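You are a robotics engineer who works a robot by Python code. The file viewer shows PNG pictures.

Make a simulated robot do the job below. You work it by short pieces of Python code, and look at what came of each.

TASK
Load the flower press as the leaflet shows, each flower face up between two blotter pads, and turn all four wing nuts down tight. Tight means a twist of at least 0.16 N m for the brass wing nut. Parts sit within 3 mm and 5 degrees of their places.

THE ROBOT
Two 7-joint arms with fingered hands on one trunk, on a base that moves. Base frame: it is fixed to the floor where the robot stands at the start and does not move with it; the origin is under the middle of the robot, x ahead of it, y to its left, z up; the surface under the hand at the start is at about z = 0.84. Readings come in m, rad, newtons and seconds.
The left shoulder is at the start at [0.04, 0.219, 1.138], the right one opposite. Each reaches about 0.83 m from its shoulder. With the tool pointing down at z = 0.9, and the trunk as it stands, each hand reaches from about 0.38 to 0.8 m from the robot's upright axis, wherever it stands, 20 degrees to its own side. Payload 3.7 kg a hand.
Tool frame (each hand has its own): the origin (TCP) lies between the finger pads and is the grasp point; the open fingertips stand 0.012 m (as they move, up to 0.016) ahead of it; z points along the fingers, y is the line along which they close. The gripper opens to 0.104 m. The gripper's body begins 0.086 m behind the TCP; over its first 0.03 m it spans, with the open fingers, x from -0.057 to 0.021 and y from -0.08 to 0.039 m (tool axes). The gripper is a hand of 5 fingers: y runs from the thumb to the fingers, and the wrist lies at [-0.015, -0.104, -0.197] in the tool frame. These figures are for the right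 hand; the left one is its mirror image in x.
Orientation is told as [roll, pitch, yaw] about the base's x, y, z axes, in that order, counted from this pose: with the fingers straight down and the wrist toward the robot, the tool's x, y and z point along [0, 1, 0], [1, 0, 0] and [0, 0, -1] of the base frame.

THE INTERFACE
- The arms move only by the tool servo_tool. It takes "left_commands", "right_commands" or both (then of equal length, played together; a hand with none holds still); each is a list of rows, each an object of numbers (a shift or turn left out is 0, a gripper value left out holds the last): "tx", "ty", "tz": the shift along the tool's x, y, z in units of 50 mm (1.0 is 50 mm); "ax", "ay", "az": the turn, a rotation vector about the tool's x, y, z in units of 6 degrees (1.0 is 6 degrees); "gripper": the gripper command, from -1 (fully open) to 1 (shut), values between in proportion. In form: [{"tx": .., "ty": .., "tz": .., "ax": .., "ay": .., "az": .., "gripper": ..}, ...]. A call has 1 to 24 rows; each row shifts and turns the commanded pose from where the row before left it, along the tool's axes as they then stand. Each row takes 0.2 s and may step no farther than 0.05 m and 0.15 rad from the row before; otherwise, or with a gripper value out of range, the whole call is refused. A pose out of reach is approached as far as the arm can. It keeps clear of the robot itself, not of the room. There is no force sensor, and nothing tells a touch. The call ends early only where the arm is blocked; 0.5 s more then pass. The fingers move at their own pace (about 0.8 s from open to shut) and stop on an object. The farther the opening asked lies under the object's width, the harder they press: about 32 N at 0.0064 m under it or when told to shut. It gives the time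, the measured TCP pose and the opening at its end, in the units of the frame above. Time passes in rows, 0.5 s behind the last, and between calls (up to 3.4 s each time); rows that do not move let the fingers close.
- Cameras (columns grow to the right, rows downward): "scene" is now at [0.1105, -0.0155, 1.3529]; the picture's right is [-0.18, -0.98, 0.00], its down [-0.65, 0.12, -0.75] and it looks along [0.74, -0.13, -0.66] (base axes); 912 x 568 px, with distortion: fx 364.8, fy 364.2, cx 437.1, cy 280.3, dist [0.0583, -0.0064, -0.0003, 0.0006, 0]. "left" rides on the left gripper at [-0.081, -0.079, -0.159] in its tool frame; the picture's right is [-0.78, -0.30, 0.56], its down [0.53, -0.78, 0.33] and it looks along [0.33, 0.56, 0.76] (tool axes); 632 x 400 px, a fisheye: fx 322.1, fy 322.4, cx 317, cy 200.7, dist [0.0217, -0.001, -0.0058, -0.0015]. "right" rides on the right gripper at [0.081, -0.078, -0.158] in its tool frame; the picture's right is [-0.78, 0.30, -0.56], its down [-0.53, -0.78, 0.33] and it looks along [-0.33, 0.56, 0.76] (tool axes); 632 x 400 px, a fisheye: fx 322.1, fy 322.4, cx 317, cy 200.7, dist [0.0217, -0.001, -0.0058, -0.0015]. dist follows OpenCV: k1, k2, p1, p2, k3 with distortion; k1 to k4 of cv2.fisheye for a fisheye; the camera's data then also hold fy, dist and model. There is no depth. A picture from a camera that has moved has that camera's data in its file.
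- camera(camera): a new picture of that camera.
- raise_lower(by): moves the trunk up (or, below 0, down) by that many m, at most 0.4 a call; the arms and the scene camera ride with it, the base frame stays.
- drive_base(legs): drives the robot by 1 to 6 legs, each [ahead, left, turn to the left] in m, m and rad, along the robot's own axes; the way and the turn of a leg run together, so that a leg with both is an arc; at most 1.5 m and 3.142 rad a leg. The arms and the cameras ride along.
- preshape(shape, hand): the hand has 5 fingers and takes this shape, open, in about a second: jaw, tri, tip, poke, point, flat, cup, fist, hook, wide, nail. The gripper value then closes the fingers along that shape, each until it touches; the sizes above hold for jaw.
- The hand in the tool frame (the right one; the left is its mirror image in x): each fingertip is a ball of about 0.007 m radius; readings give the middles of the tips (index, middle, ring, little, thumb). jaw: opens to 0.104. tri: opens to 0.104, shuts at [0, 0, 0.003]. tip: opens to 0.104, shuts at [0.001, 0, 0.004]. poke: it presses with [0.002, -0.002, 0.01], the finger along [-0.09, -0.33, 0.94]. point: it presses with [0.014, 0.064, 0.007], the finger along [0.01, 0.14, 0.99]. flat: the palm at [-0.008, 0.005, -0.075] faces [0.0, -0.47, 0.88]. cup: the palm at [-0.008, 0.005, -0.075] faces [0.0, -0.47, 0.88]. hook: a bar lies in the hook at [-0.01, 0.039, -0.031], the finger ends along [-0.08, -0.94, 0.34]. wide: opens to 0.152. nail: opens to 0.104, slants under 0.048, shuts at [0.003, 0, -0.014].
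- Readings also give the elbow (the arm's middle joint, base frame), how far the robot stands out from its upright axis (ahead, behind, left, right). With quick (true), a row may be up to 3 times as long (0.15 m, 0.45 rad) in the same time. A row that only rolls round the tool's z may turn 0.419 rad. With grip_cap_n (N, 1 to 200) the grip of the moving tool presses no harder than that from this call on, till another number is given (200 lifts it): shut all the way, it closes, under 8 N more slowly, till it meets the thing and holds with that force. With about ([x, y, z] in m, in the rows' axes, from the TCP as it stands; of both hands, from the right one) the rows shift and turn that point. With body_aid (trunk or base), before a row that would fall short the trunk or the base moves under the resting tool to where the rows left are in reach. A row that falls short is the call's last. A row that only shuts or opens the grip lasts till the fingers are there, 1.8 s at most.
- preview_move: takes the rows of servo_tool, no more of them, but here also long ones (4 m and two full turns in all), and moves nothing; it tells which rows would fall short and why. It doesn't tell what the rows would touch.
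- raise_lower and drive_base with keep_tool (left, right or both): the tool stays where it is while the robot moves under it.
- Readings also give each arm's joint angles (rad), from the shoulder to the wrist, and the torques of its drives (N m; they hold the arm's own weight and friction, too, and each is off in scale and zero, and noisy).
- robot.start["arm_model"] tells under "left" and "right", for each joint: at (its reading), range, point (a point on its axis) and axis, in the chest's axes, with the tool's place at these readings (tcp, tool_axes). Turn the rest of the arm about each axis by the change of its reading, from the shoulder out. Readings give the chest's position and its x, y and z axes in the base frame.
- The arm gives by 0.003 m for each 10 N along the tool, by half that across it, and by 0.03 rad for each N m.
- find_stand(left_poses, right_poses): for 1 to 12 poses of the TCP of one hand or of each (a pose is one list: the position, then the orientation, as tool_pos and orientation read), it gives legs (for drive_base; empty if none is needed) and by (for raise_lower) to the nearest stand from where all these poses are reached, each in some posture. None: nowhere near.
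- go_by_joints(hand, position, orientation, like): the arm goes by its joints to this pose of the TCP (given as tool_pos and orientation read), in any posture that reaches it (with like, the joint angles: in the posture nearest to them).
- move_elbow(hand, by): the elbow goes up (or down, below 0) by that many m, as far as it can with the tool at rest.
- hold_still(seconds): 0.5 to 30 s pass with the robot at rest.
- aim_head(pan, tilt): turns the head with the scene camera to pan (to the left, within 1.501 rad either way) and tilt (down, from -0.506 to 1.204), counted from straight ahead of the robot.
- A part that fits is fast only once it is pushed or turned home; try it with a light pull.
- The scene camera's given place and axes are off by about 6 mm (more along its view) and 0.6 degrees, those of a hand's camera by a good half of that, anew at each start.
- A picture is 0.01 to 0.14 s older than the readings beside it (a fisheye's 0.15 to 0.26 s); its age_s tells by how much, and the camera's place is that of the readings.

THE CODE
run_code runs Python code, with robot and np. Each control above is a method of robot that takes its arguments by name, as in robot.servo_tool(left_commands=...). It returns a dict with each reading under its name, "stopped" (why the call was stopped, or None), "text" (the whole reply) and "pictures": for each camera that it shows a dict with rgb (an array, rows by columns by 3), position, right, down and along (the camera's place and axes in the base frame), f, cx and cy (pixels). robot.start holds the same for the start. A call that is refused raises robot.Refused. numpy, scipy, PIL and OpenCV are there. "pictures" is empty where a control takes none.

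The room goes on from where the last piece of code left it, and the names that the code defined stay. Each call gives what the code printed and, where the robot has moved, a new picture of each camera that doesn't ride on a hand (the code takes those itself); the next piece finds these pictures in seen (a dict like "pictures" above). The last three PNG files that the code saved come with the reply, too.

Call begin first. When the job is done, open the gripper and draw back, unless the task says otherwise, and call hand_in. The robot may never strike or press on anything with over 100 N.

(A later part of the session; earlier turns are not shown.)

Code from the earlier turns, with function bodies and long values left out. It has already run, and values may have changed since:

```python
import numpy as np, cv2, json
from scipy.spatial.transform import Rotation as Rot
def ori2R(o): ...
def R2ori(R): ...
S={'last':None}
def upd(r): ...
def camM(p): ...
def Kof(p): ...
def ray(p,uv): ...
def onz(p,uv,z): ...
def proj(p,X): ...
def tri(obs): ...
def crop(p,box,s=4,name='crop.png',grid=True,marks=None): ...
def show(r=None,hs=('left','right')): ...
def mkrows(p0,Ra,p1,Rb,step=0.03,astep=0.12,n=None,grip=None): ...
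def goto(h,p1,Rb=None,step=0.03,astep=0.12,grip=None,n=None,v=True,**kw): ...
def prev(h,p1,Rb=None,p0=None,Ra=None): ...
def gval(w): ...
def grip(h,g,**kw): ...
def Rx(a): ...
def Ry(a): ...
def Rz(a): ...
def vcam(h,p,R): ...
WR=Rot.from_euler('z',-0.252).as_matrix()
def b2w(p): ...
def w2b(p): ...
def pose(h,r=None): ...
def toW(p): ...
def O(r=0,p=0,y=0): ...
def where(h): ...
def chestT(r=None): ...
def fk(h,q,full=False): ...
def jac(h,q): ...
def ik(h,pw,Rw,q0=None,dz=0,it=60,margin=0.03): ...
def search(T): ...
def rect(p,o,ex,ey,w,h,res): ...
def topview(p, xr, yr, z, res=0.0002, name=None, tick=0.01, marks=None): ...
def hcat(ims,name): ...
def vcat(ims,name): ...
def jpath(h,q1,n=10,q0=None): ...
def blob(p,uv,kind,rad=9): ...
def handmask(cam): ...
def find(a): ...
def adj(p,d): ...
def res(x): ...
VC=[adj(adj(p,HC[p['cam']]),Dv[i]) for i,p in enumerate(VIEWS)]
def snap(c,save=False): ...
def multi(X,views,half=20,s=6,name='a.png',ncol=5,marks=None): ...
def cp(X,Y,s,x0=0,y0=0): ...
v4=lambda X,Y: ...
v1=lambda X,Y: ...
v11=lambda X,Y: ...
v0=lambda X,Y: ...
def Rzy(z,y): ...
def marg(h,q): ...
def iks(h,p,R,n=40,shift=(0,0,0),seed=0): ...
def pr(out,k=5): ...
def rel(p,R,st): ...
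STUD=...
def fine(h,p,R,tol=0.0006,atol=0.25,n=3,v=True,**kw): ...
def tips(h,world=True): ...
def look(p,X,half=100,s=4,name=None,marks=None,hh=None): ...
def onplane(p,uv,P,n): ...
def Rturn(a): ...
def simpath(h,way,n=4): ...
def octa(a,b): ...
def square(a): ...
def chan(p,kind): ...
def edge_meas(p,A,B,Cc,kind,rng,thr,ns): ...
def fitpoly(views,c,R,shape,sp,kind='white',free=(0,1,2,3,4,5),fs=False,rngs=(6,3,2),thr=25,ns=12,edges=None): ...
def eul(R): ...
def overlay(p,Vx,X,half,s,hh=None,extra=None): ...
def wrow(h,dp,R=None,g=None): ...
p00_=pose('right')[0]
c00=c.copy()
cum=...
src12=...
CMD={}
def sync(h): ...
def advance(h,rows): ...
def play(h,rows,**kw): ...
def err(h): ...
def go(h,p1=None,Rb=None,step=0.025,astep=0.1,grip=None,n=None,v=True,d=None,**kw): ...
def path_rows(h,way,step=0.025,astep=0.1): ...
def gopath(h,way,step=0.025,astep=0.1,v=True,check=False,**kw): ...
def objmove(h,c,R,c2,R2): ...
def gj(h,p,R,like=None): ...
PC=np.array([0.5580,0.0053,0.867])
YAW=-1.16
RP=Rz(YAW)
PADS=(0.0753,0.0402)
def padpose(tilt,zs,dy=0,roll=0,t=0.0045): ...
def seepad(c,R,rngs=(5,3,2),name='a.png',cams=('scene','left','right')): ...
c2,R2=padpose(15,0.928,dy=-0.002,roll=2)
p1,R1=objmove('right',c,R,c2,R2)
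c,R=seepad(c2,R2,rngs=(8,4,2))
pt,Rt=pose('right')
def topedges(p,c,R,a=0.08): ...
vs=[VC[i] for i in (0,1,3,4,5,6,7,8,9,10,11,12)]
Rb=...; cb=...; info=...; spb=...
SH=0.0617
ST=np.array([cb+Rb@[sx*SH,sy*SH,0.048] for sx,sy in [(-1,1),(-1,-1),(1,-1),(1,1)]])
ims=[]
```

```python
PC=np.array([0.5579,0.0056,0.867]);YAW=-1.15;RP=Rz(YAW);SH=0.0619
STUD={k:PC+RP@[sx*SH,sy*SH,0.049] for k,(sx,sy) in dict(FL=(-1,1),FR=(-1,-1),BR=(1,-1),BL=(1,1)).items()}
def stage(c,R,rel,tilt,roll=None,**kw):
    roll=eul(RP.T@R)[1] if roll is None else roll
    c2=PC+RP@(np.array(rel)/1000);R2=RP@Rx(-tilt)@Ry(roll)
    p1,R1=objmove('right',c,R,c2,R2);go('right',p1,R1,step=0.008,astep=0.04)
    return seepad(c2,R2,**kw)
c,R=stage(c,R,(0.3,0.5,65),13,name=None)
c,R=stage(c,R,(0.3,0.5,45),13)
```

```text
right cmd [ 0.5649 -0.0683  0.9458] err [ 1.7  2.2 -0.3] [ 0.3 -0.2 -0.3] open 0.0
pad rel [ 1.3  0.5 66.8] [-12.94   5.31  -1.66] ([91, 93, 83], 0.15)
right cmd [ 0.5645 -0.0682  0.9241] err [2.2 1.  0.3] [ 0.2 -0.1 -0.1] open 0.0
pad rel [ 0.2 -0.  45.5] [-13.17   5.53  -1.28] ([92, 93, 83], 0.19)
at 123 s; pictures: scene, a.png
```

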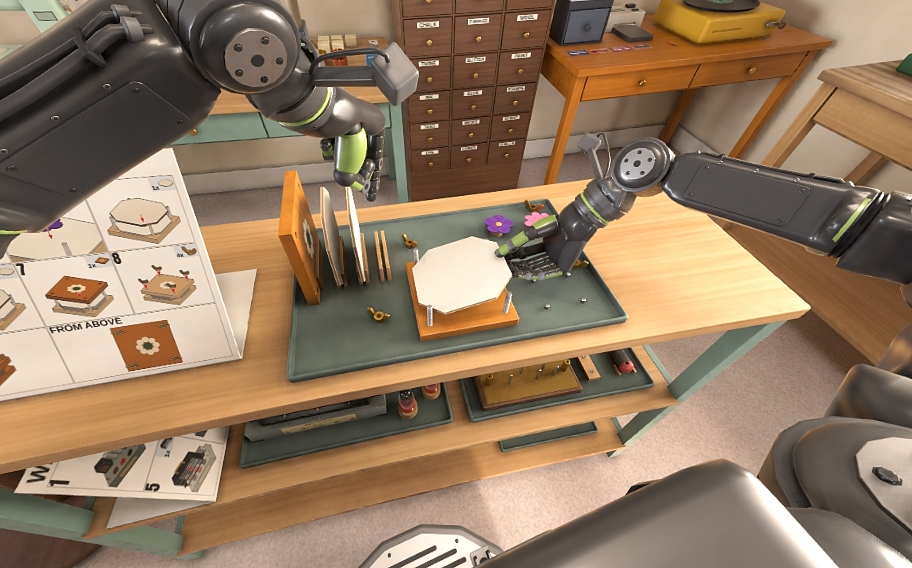

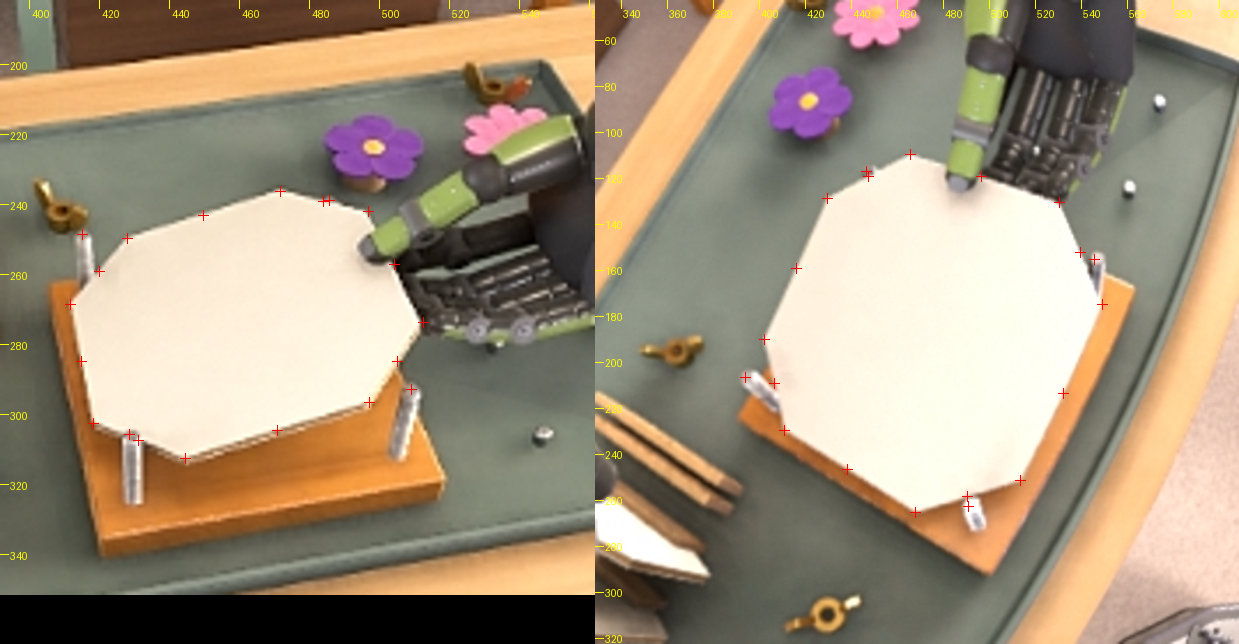

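```python
# board thickness from bottom silhouette edges
vs=[VC[i] for i in (2,4,10,11,12,13,0)]
def botedges(p): return [i for i in range(4) if i not in topedges(p,PC,RP,0.10)]
cbb,_,_,info=fitpoly(vs,PC-[0,0,0.015],RP,square,(0.08,),kind='orange',free=(2,),edges=[botedges(p) for p in vs],rngs=(3,2),thr=30,ns=20);print(cbb,info)
PEGS=[np.array(v) for v in [(0.5599,-0.1354,0.8551),(0.5588,-0.2003,0.8553),(0.4998,-0.1341,0.8556),(0.4987,-0.199,0.8555)]]
src13=r'''
ZB=%.4f
FLW={'purple':np.array([0.7059,-0.1171,0.8679]),'pink':np.array([0.6939,-0.2001,0.8682])}
def reg(p,v=False,board=True):
    q=p
    for rng in (5,2):
        E=[];Pn=[]
        if board:
          te=topedges(q,PC,RP,0.082)
          for i in range(4):
            cc=PC.copy()
            if i not in te: cc[2]=ZB
            Vx=cc+square(0.08)@RP.T
            for s,u,n in edge_meas(q,Vx[i],Vx[(i+1)%%4],cc,'orange',rng,35,16): E.append((Vx[i]*(1-s)+Vx[(i+1)%%4]*s,u,n))
        for X,k in [(X,'peg') for X in PEGS]+[(X,'yellow') for X in FLW.values()]:
            u=proj(q,X);b=blob(q,u,k,9 if p['cam']=='scene' else 12)
            if b is not None and np.linalg.norm(b-u)<rng+1: Pn.append((X,b,0.3 if k=='yellow' else 0.6))
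        if len(E)+len(Pn)==0: return p
        def res(d):
            a=adj(p,d);o=[d/np.array([.0008]*3+[.003]*3)]
            if E: o.append(((proj(a,[e[0] for e in E]).reshape(-1,2)-np.array([e[1] for e in E]))*np.array([e[2] for e in E])).sum(1)/0.6)
            if Pn: o.append(((proj(a,[e[0] for e in Pn]).reshape(-1,2)-np.array([e[1] for e in Pn]))/np.array([e[2] for e in Pn])[:,None]).ravel())
            return np.concatenate(o)
        sol=least_squares(res,np.zeros(6),loss='soft_l1',x_scale=1e-3);q=adj(p,sol.x)
    if v: print('reg',p['cam'],(sol.x*1000).round(1),len(E),len(Pn),np.median(np.abs(sol.fun)).round(2))
    return q
def seepad(c,R,rngs=(5,3,2),name='a.png',cams=('scene','left','right'),v=False):
    robot.hold_still(seconds=0.5)
    vs=[reg(snap(k),v) for k in cams]
    c,R,_,info=fitpoly(vs,c,R,octa,PADS,rngs=rngs)
    print('pad rel',(RP.T@(c-PC)*1000).round(1),eul(RP.T@R),info)
    if name:
        Vx=c+octa(*PADS)@R.T
        hcat([overlay(vs[0],Vx,c+[0,-0.03,0],85,3.5,extra=STUD.values()),overlay(vs[1],Vx,c,140,2.3,extra=STUD.values())],name)
    S['vs']=vs
    return c,R
'''%cbb[2]
open('lib.py','a').write(src13); exec(src13)
vs=[reg(p,True) for p in S['vs']]
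c,R,_,info=fitpoly(vs,c,R,octa,PADS,rngs=(4,2));print((RP.T@(c-PC)*1000).round(1),eul(RP.T@R),info)
Vx=c+octa(*PADS)@R.T
hcat([overlay(vs[0],Vx,c+[0,-0.03,0],85,3.5,extra=STUD.values()),overlay(vs[1],Vx,c,140,2.3,extra=STUD.values())],'a.png')
```

```text
[0.5579 0.0056 0.8518] ([10, 20, 7, 35, 20, 20, 0], 0.45)
reg scene [-0.3  0.3 -1.8 -0.5 -0.9 -1.1] 37 5 0.31
reg left [-0.   0.1 -0.1 -2.9 -1.4 -2.6] 35 4 0.26
reg right [-1.1 -0.6 -0.4  2.5 -2.6 -0.5] 23 4 0.21
[ 0.7  0.6 44.7] [-12.76   5.21  -1.03] ([92, 93, 83], 0.18)
at 123 s; pictures: a.png
```

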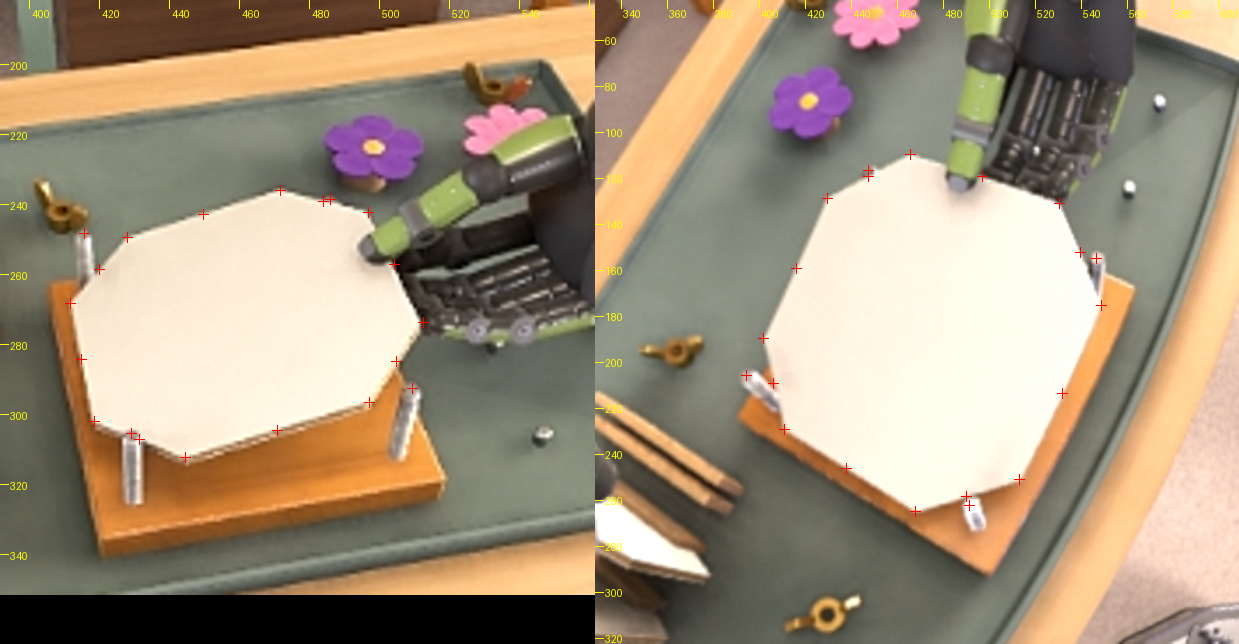

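```python
c,R=stage(c,R,(0.2,1.5,32),12.5,name=None)
c,R=stage(c,R,(0.2,2.0,23),12)
print(tips('right'));where('right')
```

```text
right cmd [ 0.5638 -0.0673  0.9111] err [3.  1.  1.1] [ 0.1  0.1 -0.2] open 0.0
pad rel [ 0.7  2.2 31.9] [-12.77   5.11  -1.25] ([92, 91, 80], 0.14)
right cmd [ 0.5635 -0.0676  0.9013] err [ 0.3 -0.6  1.1] [0.4 0.2 0. ] open 0.0
pad rel [-0.4  1.3 23.7] [-10.83   4.86  -1.1 ] ([91, 91, 79], 0.11)
[[ 0.5713 -0.0655  0.8953]
 [ 0.5535 -0.0654  0.8957]
 [ 0.5371 -0.0684  0.8989]
 [ 0.5222 -0.0795  0.9009]
 [ 0.5627 -0.0633  0.9095]]
right [ 0.5638 -0.0682  0.9024] [ 17.9  74.1 -73.8] open 0.0 q [1.175, 1.346, -1.388, 1.721, 2.061, -1.031, 1.852]
at 125 s; pictures: scene, a.png
```

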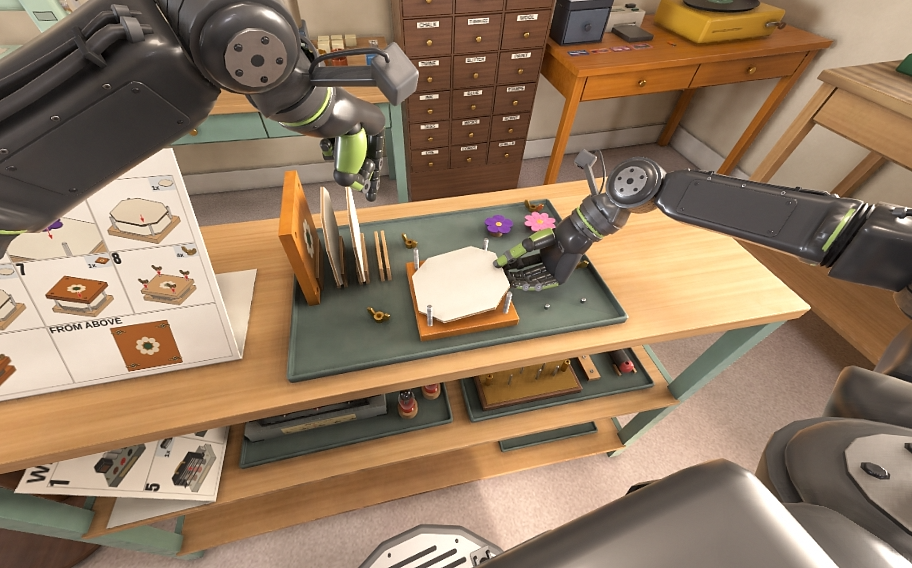

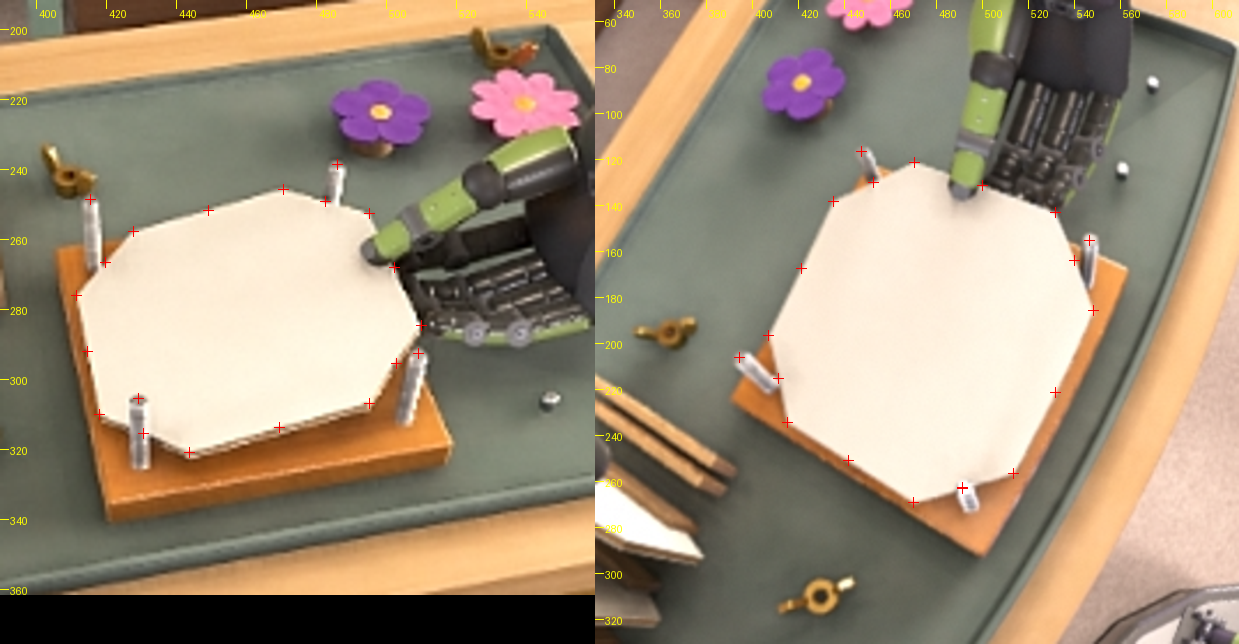

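```python
def pivot(h,loc,Rw,d=(0,0,0)):
    p,R=CMD[h];X=p+R@np.array(loc);R2=Rw@R
    return X+np.array(d)-R2@np.array(loc),R2
def rotw(axis,deg): return Rot.from_rotvec(np.array(axis,float)*np.radians(deg)).as_matrix()
go('right',d=(0,0,-0.002))
grip('right',gval(0.009))
c,R=seepad(c,R,name=None);print(tips('right'))
p1,R1=pivot('right',(-0.003,0.011,0.004),rotw(RP[:,0],-10)@rotw(RP[:,1],3),(0,-0.001,-0.007))
go('right',p1,R1,n=5)
c,R=seepad(c-[0,0,0.004],RP@Rx(-7));print(tips('right'))
```

```text
right cmd [ 0.5635 -0.0676  0.8993] err [0.9 0.3 0.3] [ 0.2  0.1 -0.1] open 0.0
right open 0.0083
pad rel [-0.3  0.5 19.6] [-10.25   0.06  -0.15] ([91, 92, 71], 0.1)
[[ 0.5723 -0.0664  0.8871]
 [ 0.5543 -0.0656  0.8879]
 [ 0.5384 -0.068   0.8889]
 [ 0.522  -0.0798  0.8921]
 [ 0.5644 -0.0615  0.9114]]
right cmd [ 0.5641 -0.0666  0.8921] err [-0.8 -1.1 -0.3] [-0.1 -0.   0. ] open 0.0085
pad rel [-0.3  2.2 16.3] [-7.89 -0.09 -0.46] ([91, 93, 75], 0.15)
[[ 0.5708 -0.0687  0.879 ]
 [ 0.5525 -0.0678  0.8816]
 [ 0.537  -0.0698  0.8828]
 [ 0.5209 -0.0808  0.889 ]
 [ 0.5629 -0.06    0.9005]]
at 129 s; pictures: scene, a.png
```

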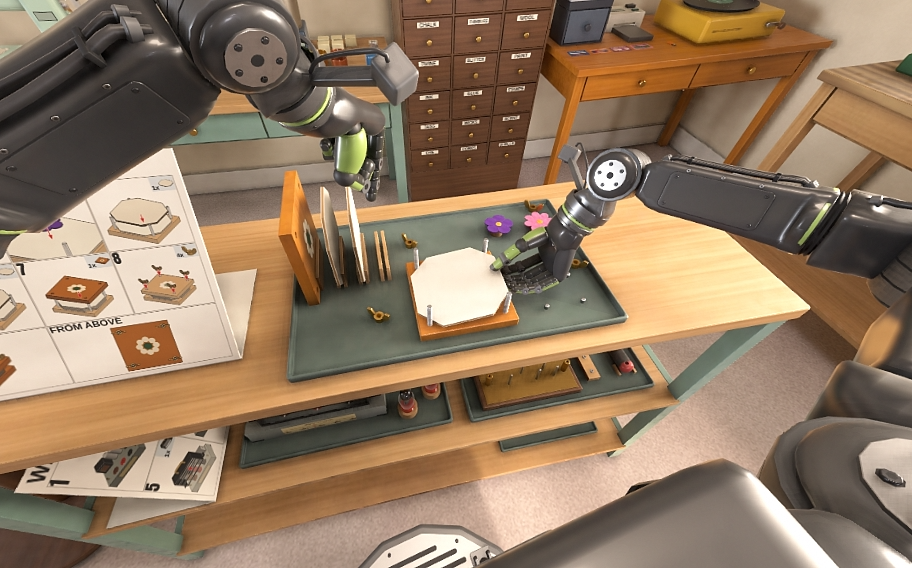

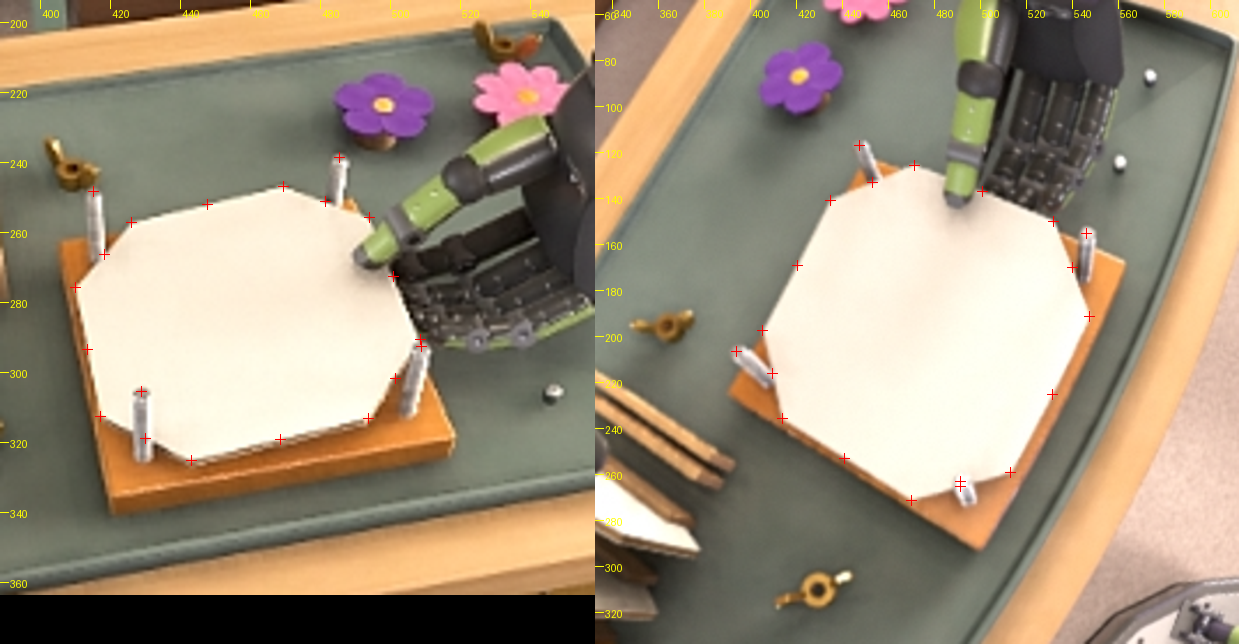

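```python
for i in range(5):
    go('right',d=RP@np.array([0,-0.0025,-0.0007 if i<2 else 0]),n=1,v=False)
    c,R=seepad(c,R,name=None if i<4 else 'a.png',rngs=(8,4,2));print(tips('right')[:3,1:].ravel())
```

```text
pad rel [-0.3  2.2 16.1] [-7.68 -0.01 -0.56] ([91, 91, 75], 0.14)
[-0.0687  0.8778 -0.0685  0.8786 -0.0697  0.8816]
pad rel [-0.3  2.3 13.7] [-6.07 -0.12 -0.57] ([91, 90, 76], 0.15)
[-0.0715  0.8775 -0.0705  0.8779 -0.0725  0.8813]
pad rel [-0.2  2.9  5.9] [ 0.03 -0.02 -0.53] ([93, 94, 75], 0.23)
[-0.0744  0.8789 -0.0759  0.8779 -0.0766  0.8825]
pad rel [-0.2  3.   6. ] [ 0.13  0.13 -0.51] ([95, 95, 77], 0.2)
[-0.0773  0.88   -0.0787  0.8782 -0.0799  0.8801]
pad rel [-0.2  3.   6. ] [ 0.05  0.1  -0.56] ([95, 95, 79], 0.22)
[-0.0798  0.8793 -0.0812  0.8775 -0.0823  0.8794]
at 135 s; pictures: scene, a.png
```

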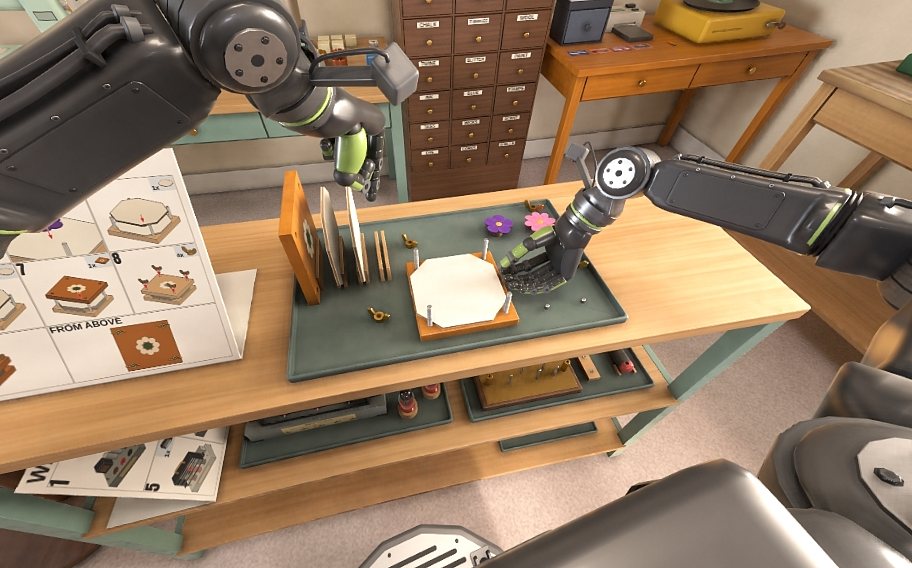

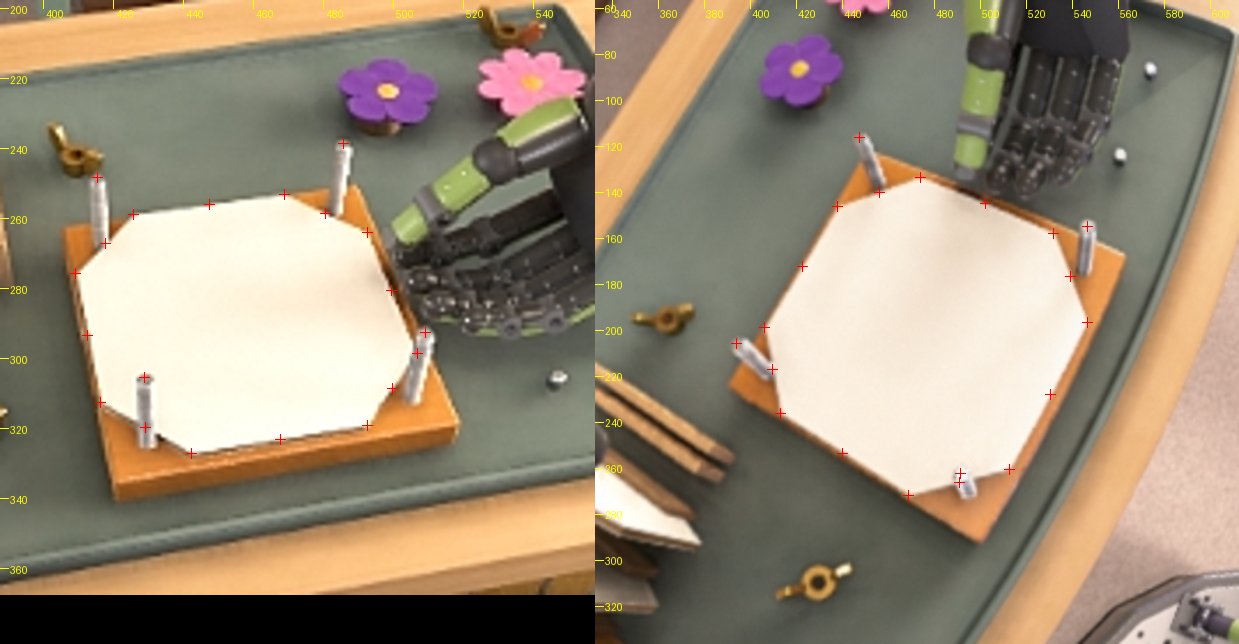

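```python
go('right',d=(0,-0.02,0.01),step=0.01);go('right',d=(0.0,-0.02,0.09))
RL=O(0,0,-45)
BALL=np.array([-0.002,0.0058,0.0034])
def lpos(X,R=None): return np.array(X)-(RL if R is None else R)@BALL
gopath('left',[(lpos((0.553,0.097,1.0)),RL),(lpos((0.556,0.097,0.93)),RL)],check=True)
ps=snap('scene');pr_=snap('right')
hcat([look(ps,(0.57,0.11,0.95),80,3.5),look(pr_,(0.57,0.11,0.93),100,3)],'a.png');print(tips('left'))
```

```text
right cmd [ 0.5639 -0.0991  0.9007] err [ 1.2  0.6 -1.1] [ 0.3 -0.1 -0.1] open 0.0096
right cmd [ 0.5639 -0.1191  0.9907] err [-1.4  1.4 -0.8] [ 0.2 -0.1 -0.1] open 0.0096
left cmd [0.5533 0.1025 0.9334] err [ 2.6  0.2 -1.9] [0.1 0.  0.2] open 0.0
[[0.5551 0.1005 0.9281]
 [0.5602 0.1106 0.9783]
 [0.5685 0.1249 0.9878]
 [0.5763 0.1358 0.9931]
 [0.5495 0.101  0.973 ]]
at 139 s; pictures: scene, a.png
```

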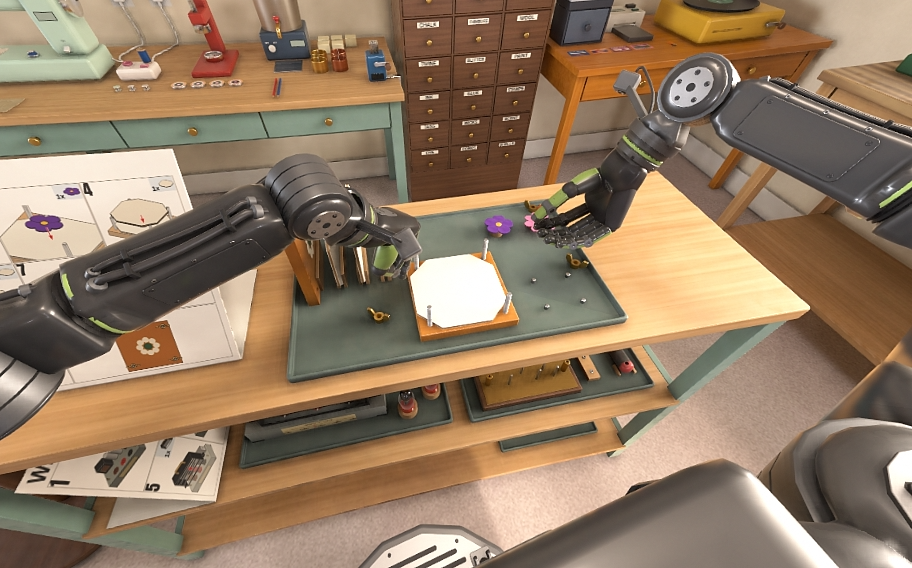

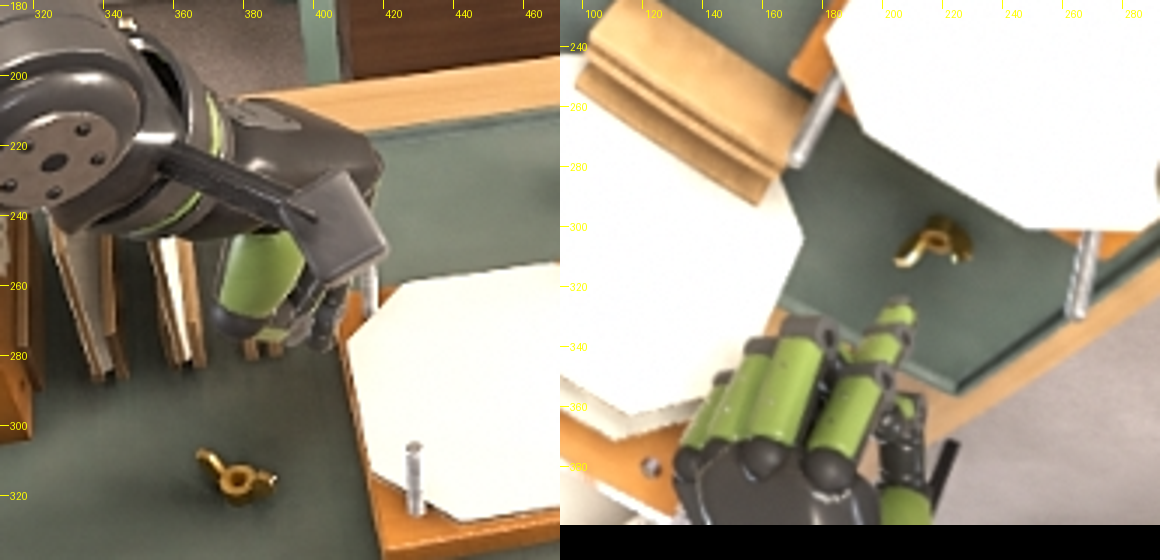

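```python
go('left',lpos((0.556,0.097,0.8765)),step=0.01);print(tips('left')[0])
c,R=seepad(c,R,name=None,v=True)
for i in range(6):
    go('left',d=(0,-0.002 if i<3 else -0.0015,0),n=1,v=False)
    c,R=seepad(c,R,name=None);print(tips('left')[0],CMD['left'][0]+RL@BALL)
    if (RP.T@(c-PC))[1]<0.0009: break
look(S['vs'][1],(0.556,0.07,0.875),110,4,'a.png',hh=90)
```

```text
left cmd [0.5533 0.1025 0.8799] err [ 1.7  0.2 -2.3] [0.1 0.  0.2] open 0.0
[0.5542 0.1006 0.8742]
reg scene [-0.3  0.3 -0.6 -0.7 -0.2 -1.1] 41 5 0.3
reg left [ 4.2  0.3 -3.3 -2.6 -9.2 -1.7] 40 1 0.53
reg right [-0.3 -0.   1.4  2.7  0.2  1. ] 34 4 0.12
pad rel [-0.4  3.1  5.6] [-0.18  0.85 -0.9 ] ([87, 63, 73], 0.31)
pad rel [-0.3  3.   5.7] [ 0.11  0.59 -0.94] ([87, 62, 73], 0.26)
[0.554  0.0993 0.8773] [0.556  0.095  0.8765]
pad rel [-0.1  3.2  5.8] [ 0.17  0.05 -0.57] ([85, 81, 72], 0.13)
[0.5538 0.0966 0.8762] [0.556  0.093  0.8765]
pad rel [-0.2  3.   5.7] [ 0.29  0.53 -0.71] ([84, 56, 72], 0.28)
[0.5545 0.0943 0.8779] [0.556  0.091  0.8765]
pad rel [-0.2  3.1  5.7] [ 0.47  0.55 -0.66] ([83, 54, 72], 0.28)
[0.5543 0.0939 0.8776] [0.556  0.0895 0.8765]
pad rel [-0.1  3.2  5.7] [ 0.22  0.02 -0.55] ([81, 78, 72], 0.13)
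[0.5527 0.0936 0.877 ] [0.556  0.088  0.8765]
pad rel [-0.2  3.   5.7] [ 0.41  0.56 -0.72] ([81, 54, 72], 0.3)
[0.5552 0.0903 0.8763] [0.556  0.0865 0.8765]
at 147 s; pictures: scene, a.png
```

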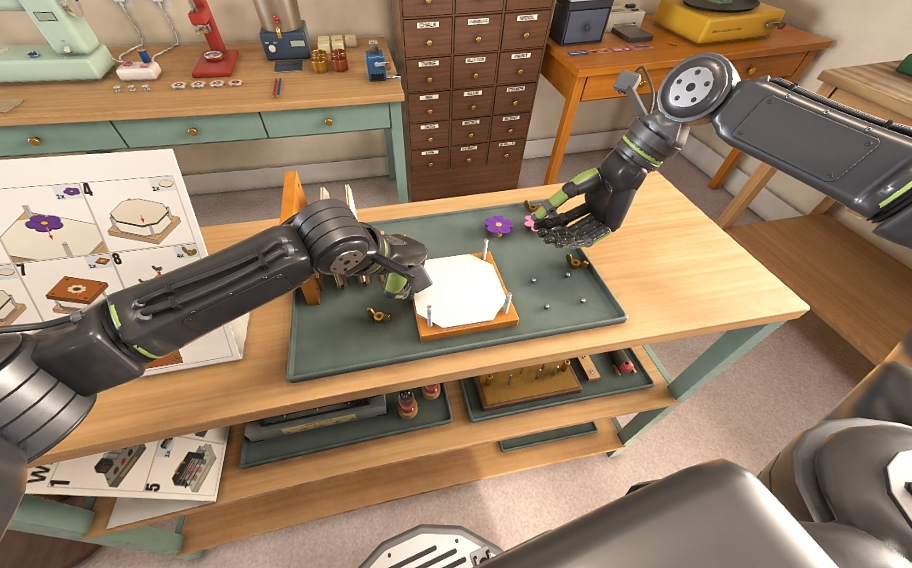

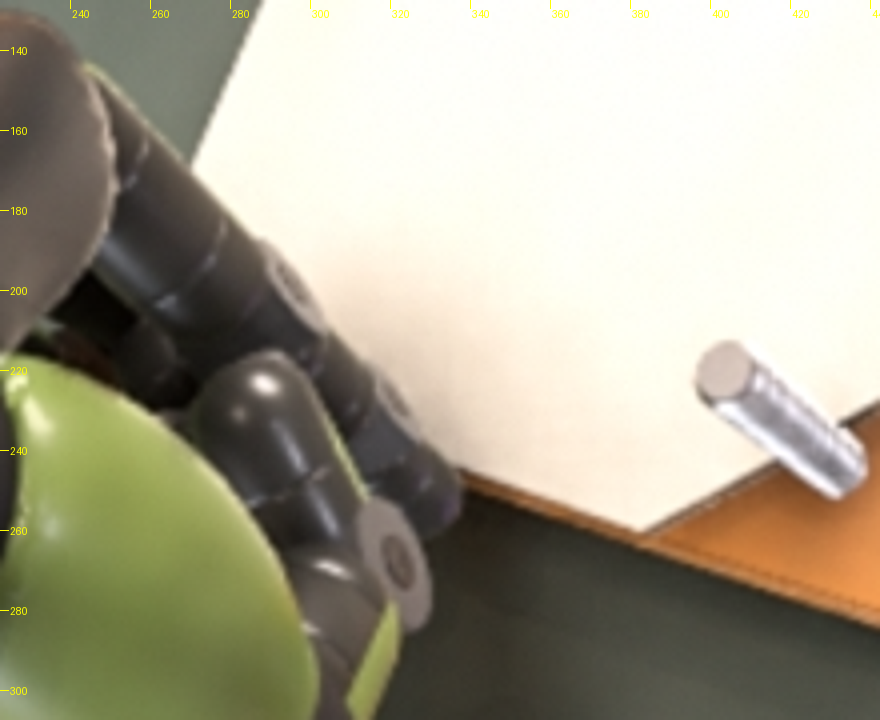

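```python
print(tips('left',False)[0])
go('left',d=(0,0,-0.001),n=1,v=False)
for i in range(6):
    go('left',d=(0,-0.001,0),n=1,v=False)
    c,R=seepad(c,R,name=None);print(tips('left')[0],tips('left',False)[0])
    if (RP.T@(c-PC))[1]<0.0007: break
look(S['vs'][1],(0.556,0.07,0.875),110,4,'a.png',hh=90)
```

```text
[-0.0021  0.0009  0.0034]
pad rel [-0.2  1.5  5.8] [ 0.12  0.43 -0.2 ] ([82, 46, 72], 0.19)
[0.5543 0.0893 0.8756] [-0.0021  0.0009  0.0034]
pad rel [-0.4  0.1  5.8] [ 0.05  0.58 -0.06] ([81, 51, 72], 0.3)
[0.5522 0.0881 0.8766] [-0.0021  0.0009  0.0034]
at 150 s; pictures: scene, a.png
```

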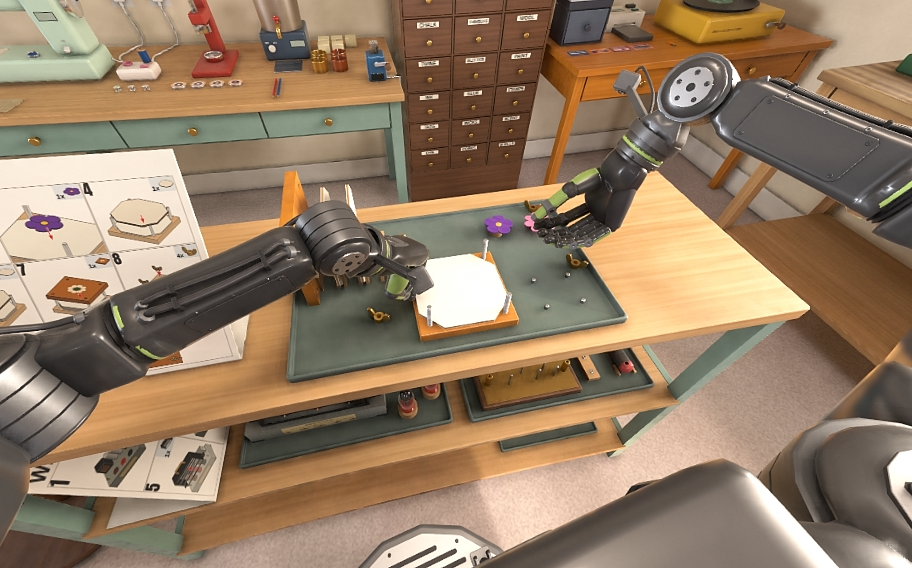

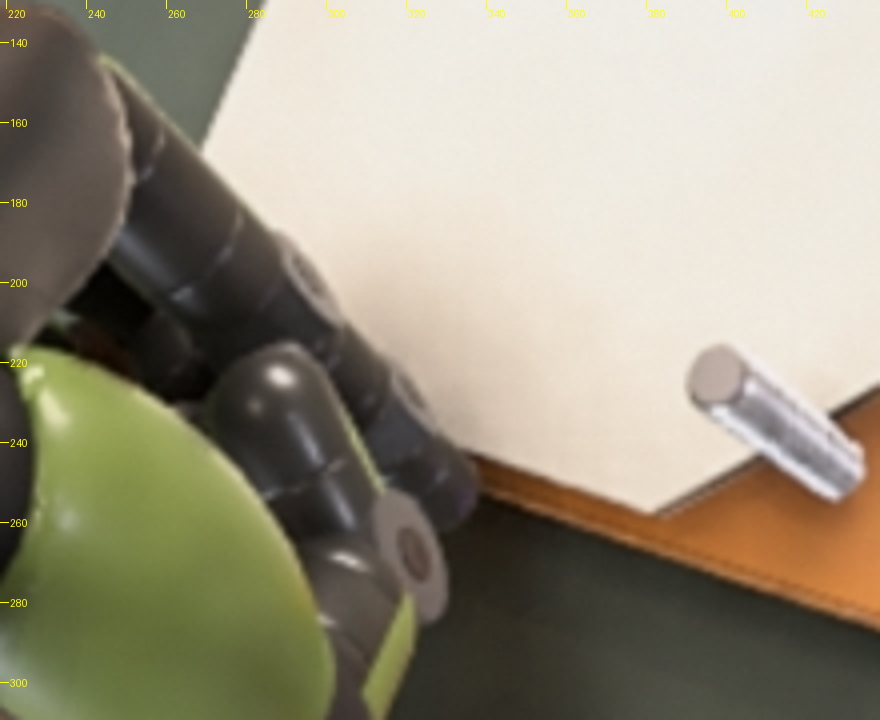

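```python
BALL=np.array([-0.0021,0.0009,0.0034])
go('left',d=(0,0.004,0.003),n=1,v=False);go('left',d=(-0.005,0,0.12),step=0.02)
LOBS=(np.array((0.555,0.11,1.06)),O(0,0,-30));go('left',*LOBS)
c,R=seepad(c,R,name=None)
hcat([topview(VC[i],(0.66,0.745),(-0.24,-0.08),0.866,0.00026) for i in (2,9)],'a.png')
hcat([look(VC[i],FLW['purple'],35,6) for i in (5,10,4)],'b.png')
```

```text
left cmd [0.5483 0.094  1.0019] err [ 0.2  0.  -0.1] [0.1 0.  0.3] open 0.0
left cmd [0.555 0.11  1.06 ] err [-0.4 -0.2  2.1] [-0.3  0.1  0.1] open 0.0
pad rel [-0.6  0.1  5.9] [ 0.39  0.17 -0.2 ] ([95, 94, 72], 0.18)
at 154 s; pictures: scene, a.png, b.png
```

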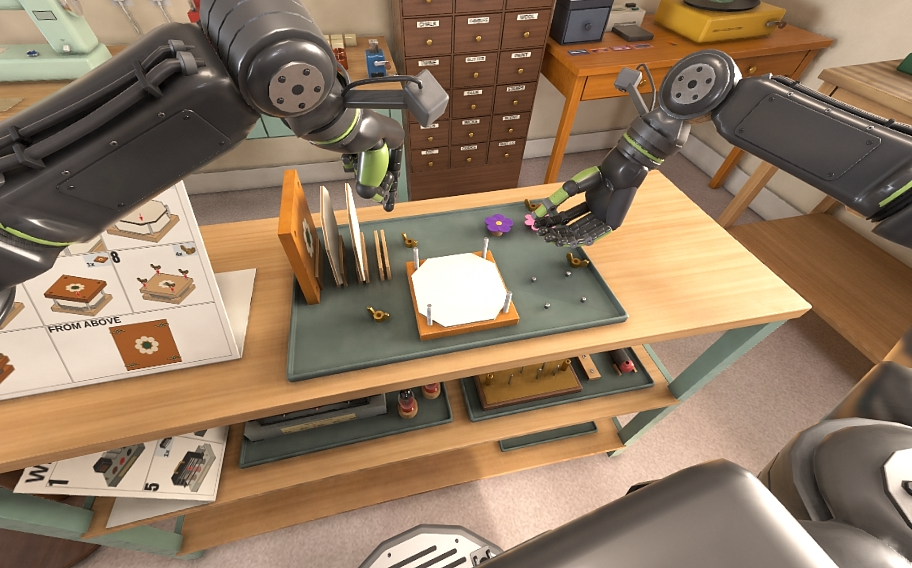

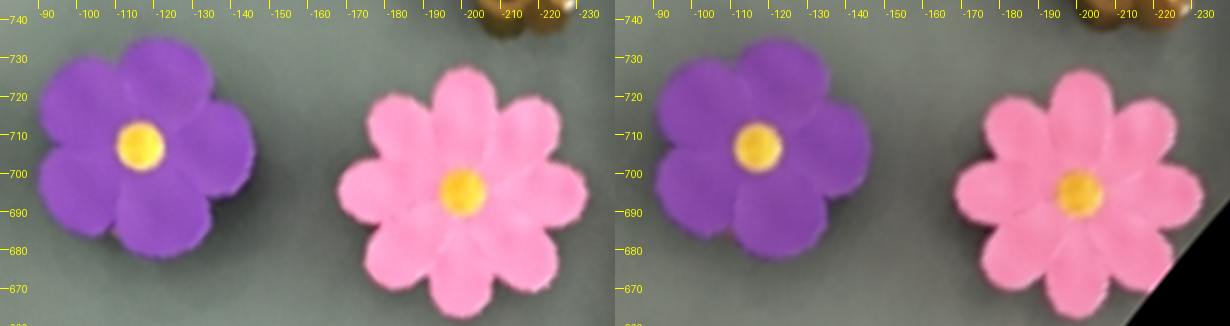

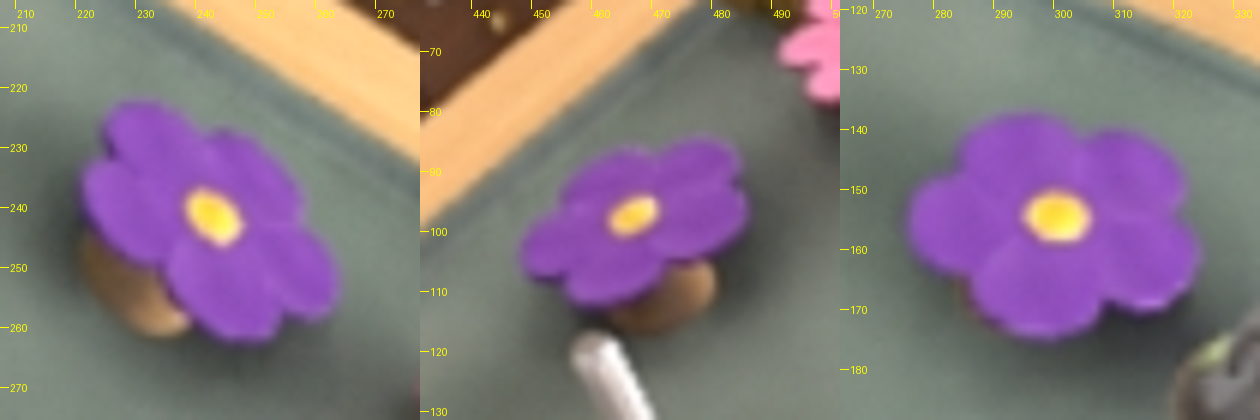

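```python
RF=O(0,0,17)
way=[((0.60,-0.13,1.03),CMD['right'][1]),((0.68,-0.13,1.0),RF)]
simpath('right',way,8)
gopath('right',way,check=True)
upd(robot.preshape(shape='tri',hand='right'))
play('right',[{'gripper':gval(0.072)},{},{},{}],grip_cap_n=3);print(tips('right',False),S['last']['right_opening'])
go('right',(0.7059,-0.1171,0.92))
robot.hold_still(seconds=0.5)
pr_=reg(snap('right'),True);ps=reg(snap('scene'),True)
hcat([look(ps,(0.706,-0.117,0.92),60,5,marks=tips('right')),look(pr_,(0.706,-0.117,0.89),100,3,marks=tips('right'))],'a.png')
```

```text
[ 0.6  -0.13  1.03] z [ 0.03  0.9  -0.43] [ 1.46  1.24 -1.2   1.46  1.94 -1.62  1.99] err 0.0002 elbow [ 0.3  -0.34  1.13] wrist [ 0.58 -0.26  1.21]
[ 0.68 -0.13  1.  ] z [ 0.  0. -1.] [ 1.47  1.12 -1.24  1.58  1.34 -1.19  0.31] err 0.0000 elbow [ 0.34 -0.32  1.13] wrist [ 0.58 -0.17  1.2 ]
right cmd [ 0.68 -0.13  1.  ] err [-0.8 -0.3 -1.2] [0.2 0.1 0.2] open 0.0096
[[ 0.0088  0.0445  0.0052]
 [-0.009   0.0429  0.0045]
 [-0.025  -0.007  -0.055 ]
 [-0.0357 -0.0084 -0.0617]
 [ 0.0001 -0.043   0.0029]] 0.0742
right cmd [ 0.7059 -0.1171  0.92  ] err [-0.3 -0.3  0.8] [ 0.2 -0.1  0. ] open 0.0742
reg right [ 0.  -0.4 -0.1  1.4  0.  -0.2] 24 1 0.08
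reg scene [-0.6  0.4 -1.2 -0.4 -0.2 -0.1] 52 6 0.3
at 164 s; pictures: scene, a.png
```

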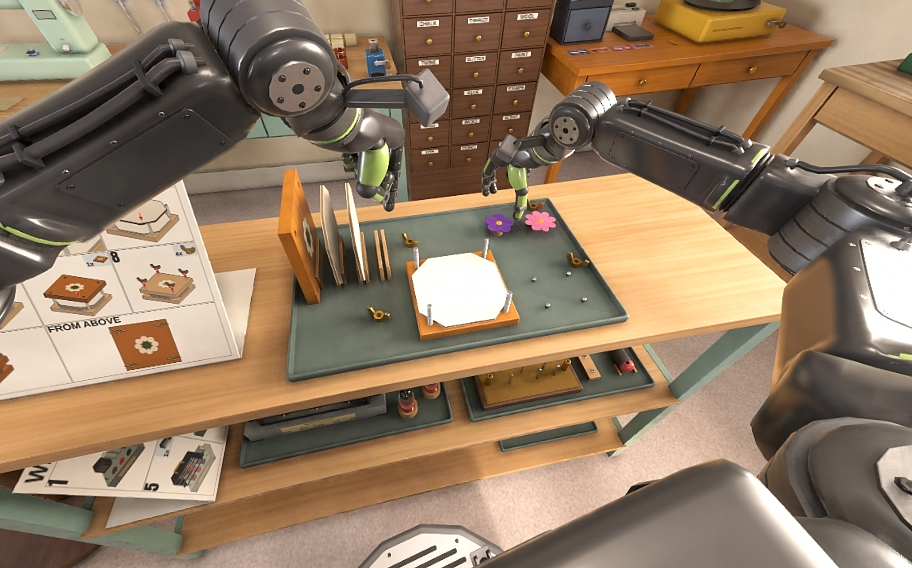

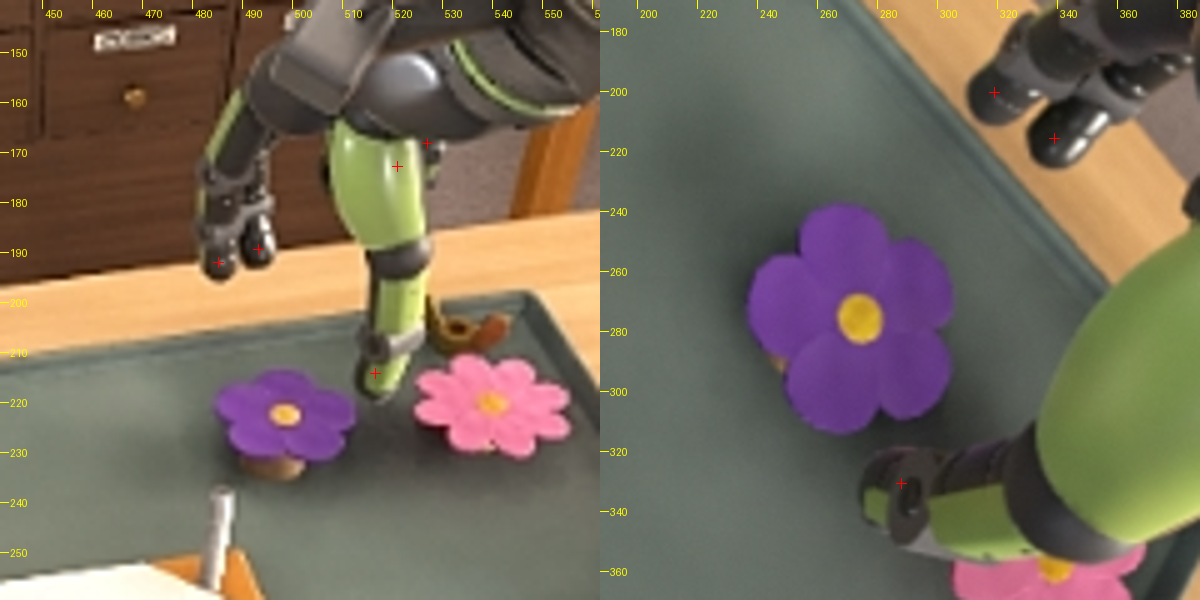

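```python
src14=r'''
def fmask(im,kind):
    im=im.astype(float)
    s=(im[...,2]-im[...,1]) if kind=='purple' else np.minimum(im[...,0]-im[...,1],2.5*(im[...,2]-im[...,1]))
    return s
def fl_meas(p,X,kind,res=0.0004):
    w=0.09;im=rect(p,(X[0]+w/2,X[1]+w/2,X[2]),(0,-1,0),(-1,0,0),w,w,res)
    s=fmask(im,kind);n=len(s);yy,xx=np.mgrid[:n,:n];rr=np.hypot(xx-n/2,yy-n/2)*res
    ref=np.median(s[(rr>0.01)&(rr<0.02)]);m=(s>ref*0.45).astype(np.uint8)
    cs,_=cv2.findContours(m,cv2.RETR_EXTERNAL,cv2.CHAIN_APPROX_NONE);cn=max(cs,key=cv2.contourArea)
    m=np.zeros_like(m);cv2.drawContours(m,[cn],-1,1,-1)
    wx=X[0]+w/2-(yy[m>0]+.5)*res;wy=X[1]+w/2-(xx[m>0]+.5)*res
    cx,cy=wx.mean(),wy.mean();k=5 if kind=='purple' else 8
    z=((wx-cx)+1j*(wy-cy));a=np.degrees(np.angle((z**k*np.exp(1j*k*np.radians(90-YAW))).sum()))/k
    return np.array([cx,cy]),a,np.sqrt(m.sum()*res*res/np.pi)
'''
open('lib.py','a').write(src14); exec(src14)
for kind,vs in [('purple',[VC[i] for i in (0,2,3,4,5,6,7,8,9,10,11,12)]+[pr_,ps]),('pink',[VC[i] for i in (2,5,6,7,8,10,11,12)]+[ps])]:
    for z in (0.864,0.865,0.866,0.867,0.868,0.869):
        m=[fl_meas(p,np.r_[FLW[kind][:2],z],kind) for p in vs]
        C_=np.array([a[0] for a in m]);print(kind,z,C_.mean(0),(C_.std(0)*1000).round(2),np.median([a[1] for a in m]).round(1),np.median([a[2] for a in m]).round(4))
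```

```text
purple 0.864 [ 0.7085 -0.1183] [1.2  1.23] 0.1 0.0277
purple 0.865 [ 0.7077 -0.1179] [0.87 0.85] 0.1 0.0276
purple 0.866 [ 0.7069 -0.1176] [0.56 0.49] 0.1 0.0275
purple 0.867 [ 0.7061 -0.1172] [0.3  0.25] 0.1 0.0274
purple 0.868 [ 0.7053 -0.1169] [0.3  0.43] 0.1 0.0273
purple 0.869 [ 0.7045 -0.1166] [0.56 0.78] 0.1 0.0272
pink 0.864 [ 0.697  -0.2029] [1.08 1.6 ] 0.1 0.0299
pink 0.865 [ 0.6961 -0.2021] [0.78 1.23] 0.1 0.0298
pink 0.866 [ 0.6952 -0.2013] [0.49 0.89] 0.1 0.0297
pink 0.867 [ 0.6943 -0.2006] [0.3  0.58] 0.1 0.0296
pink 0.868 [ 0.6933 -0.1998] [0.38 0.41] 0.1 0.0295
pink 0.869 [ 0.6924 -0.1991] [0.63 0.53] 0.1 0.0294
at 164 s; pictures: none, as the robot has not moved
```

```python
RF=O(0,0,17)@Rx(-1.3)
FP=np.array([0.7058,-0.1171,0.8673])
G=FP+[0,0,0.005]-RF[:,1]*0.001
go('right',G+[0,0,0.015],RF,step=0.012);go('right',G,RF,step=0.005);print(tips('right')[[0,1,4]])
robot.hold_still(seconds=0.5)
p1_=snap('right')
grip('right',1,grip_cap_n=3);print(tips('right',False)[[0,1,4]],tips('right')[[0,1,4]])
robot.hold_still(seconds=0.5)
pr_=snap('right');pl_=snap('left')
hcat([look(p1_,FP,65,3.2),look(pr_,FP,65,3.2),look(pl_,FP,50,4.1)],'a.png')
```

```text
right cmd [ 0.7048 -0.1174  0.8873] err [0.2 1.4 0.5] [0.1 0.  0. ] open 0.0742
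right cmd [ 0.7048 -0.1174  0.8723] err [-0.1  2.2  0.7] [0.2 0.1 0.1] open 0.0742
[[ 0.7448 -0.0937  0.8689]
 [ 0.7485 -0.1112  0.8695]
 [ 0.6637 -0.1277  0.8691]]
right open 0.052
[[ 0.009   0.0284  0.0056]
 [-0.0088  0.029   0.0032]
 [ 0.0006 -0.0381  0.0024]] [[ 0.7293 -0.0983  0.8683]
 [ 0.7351 -0.1152  0.8706]
 [ 0.6682 -0.1259  0.8699]]
at 168 s; pictures: scene, a.png
```

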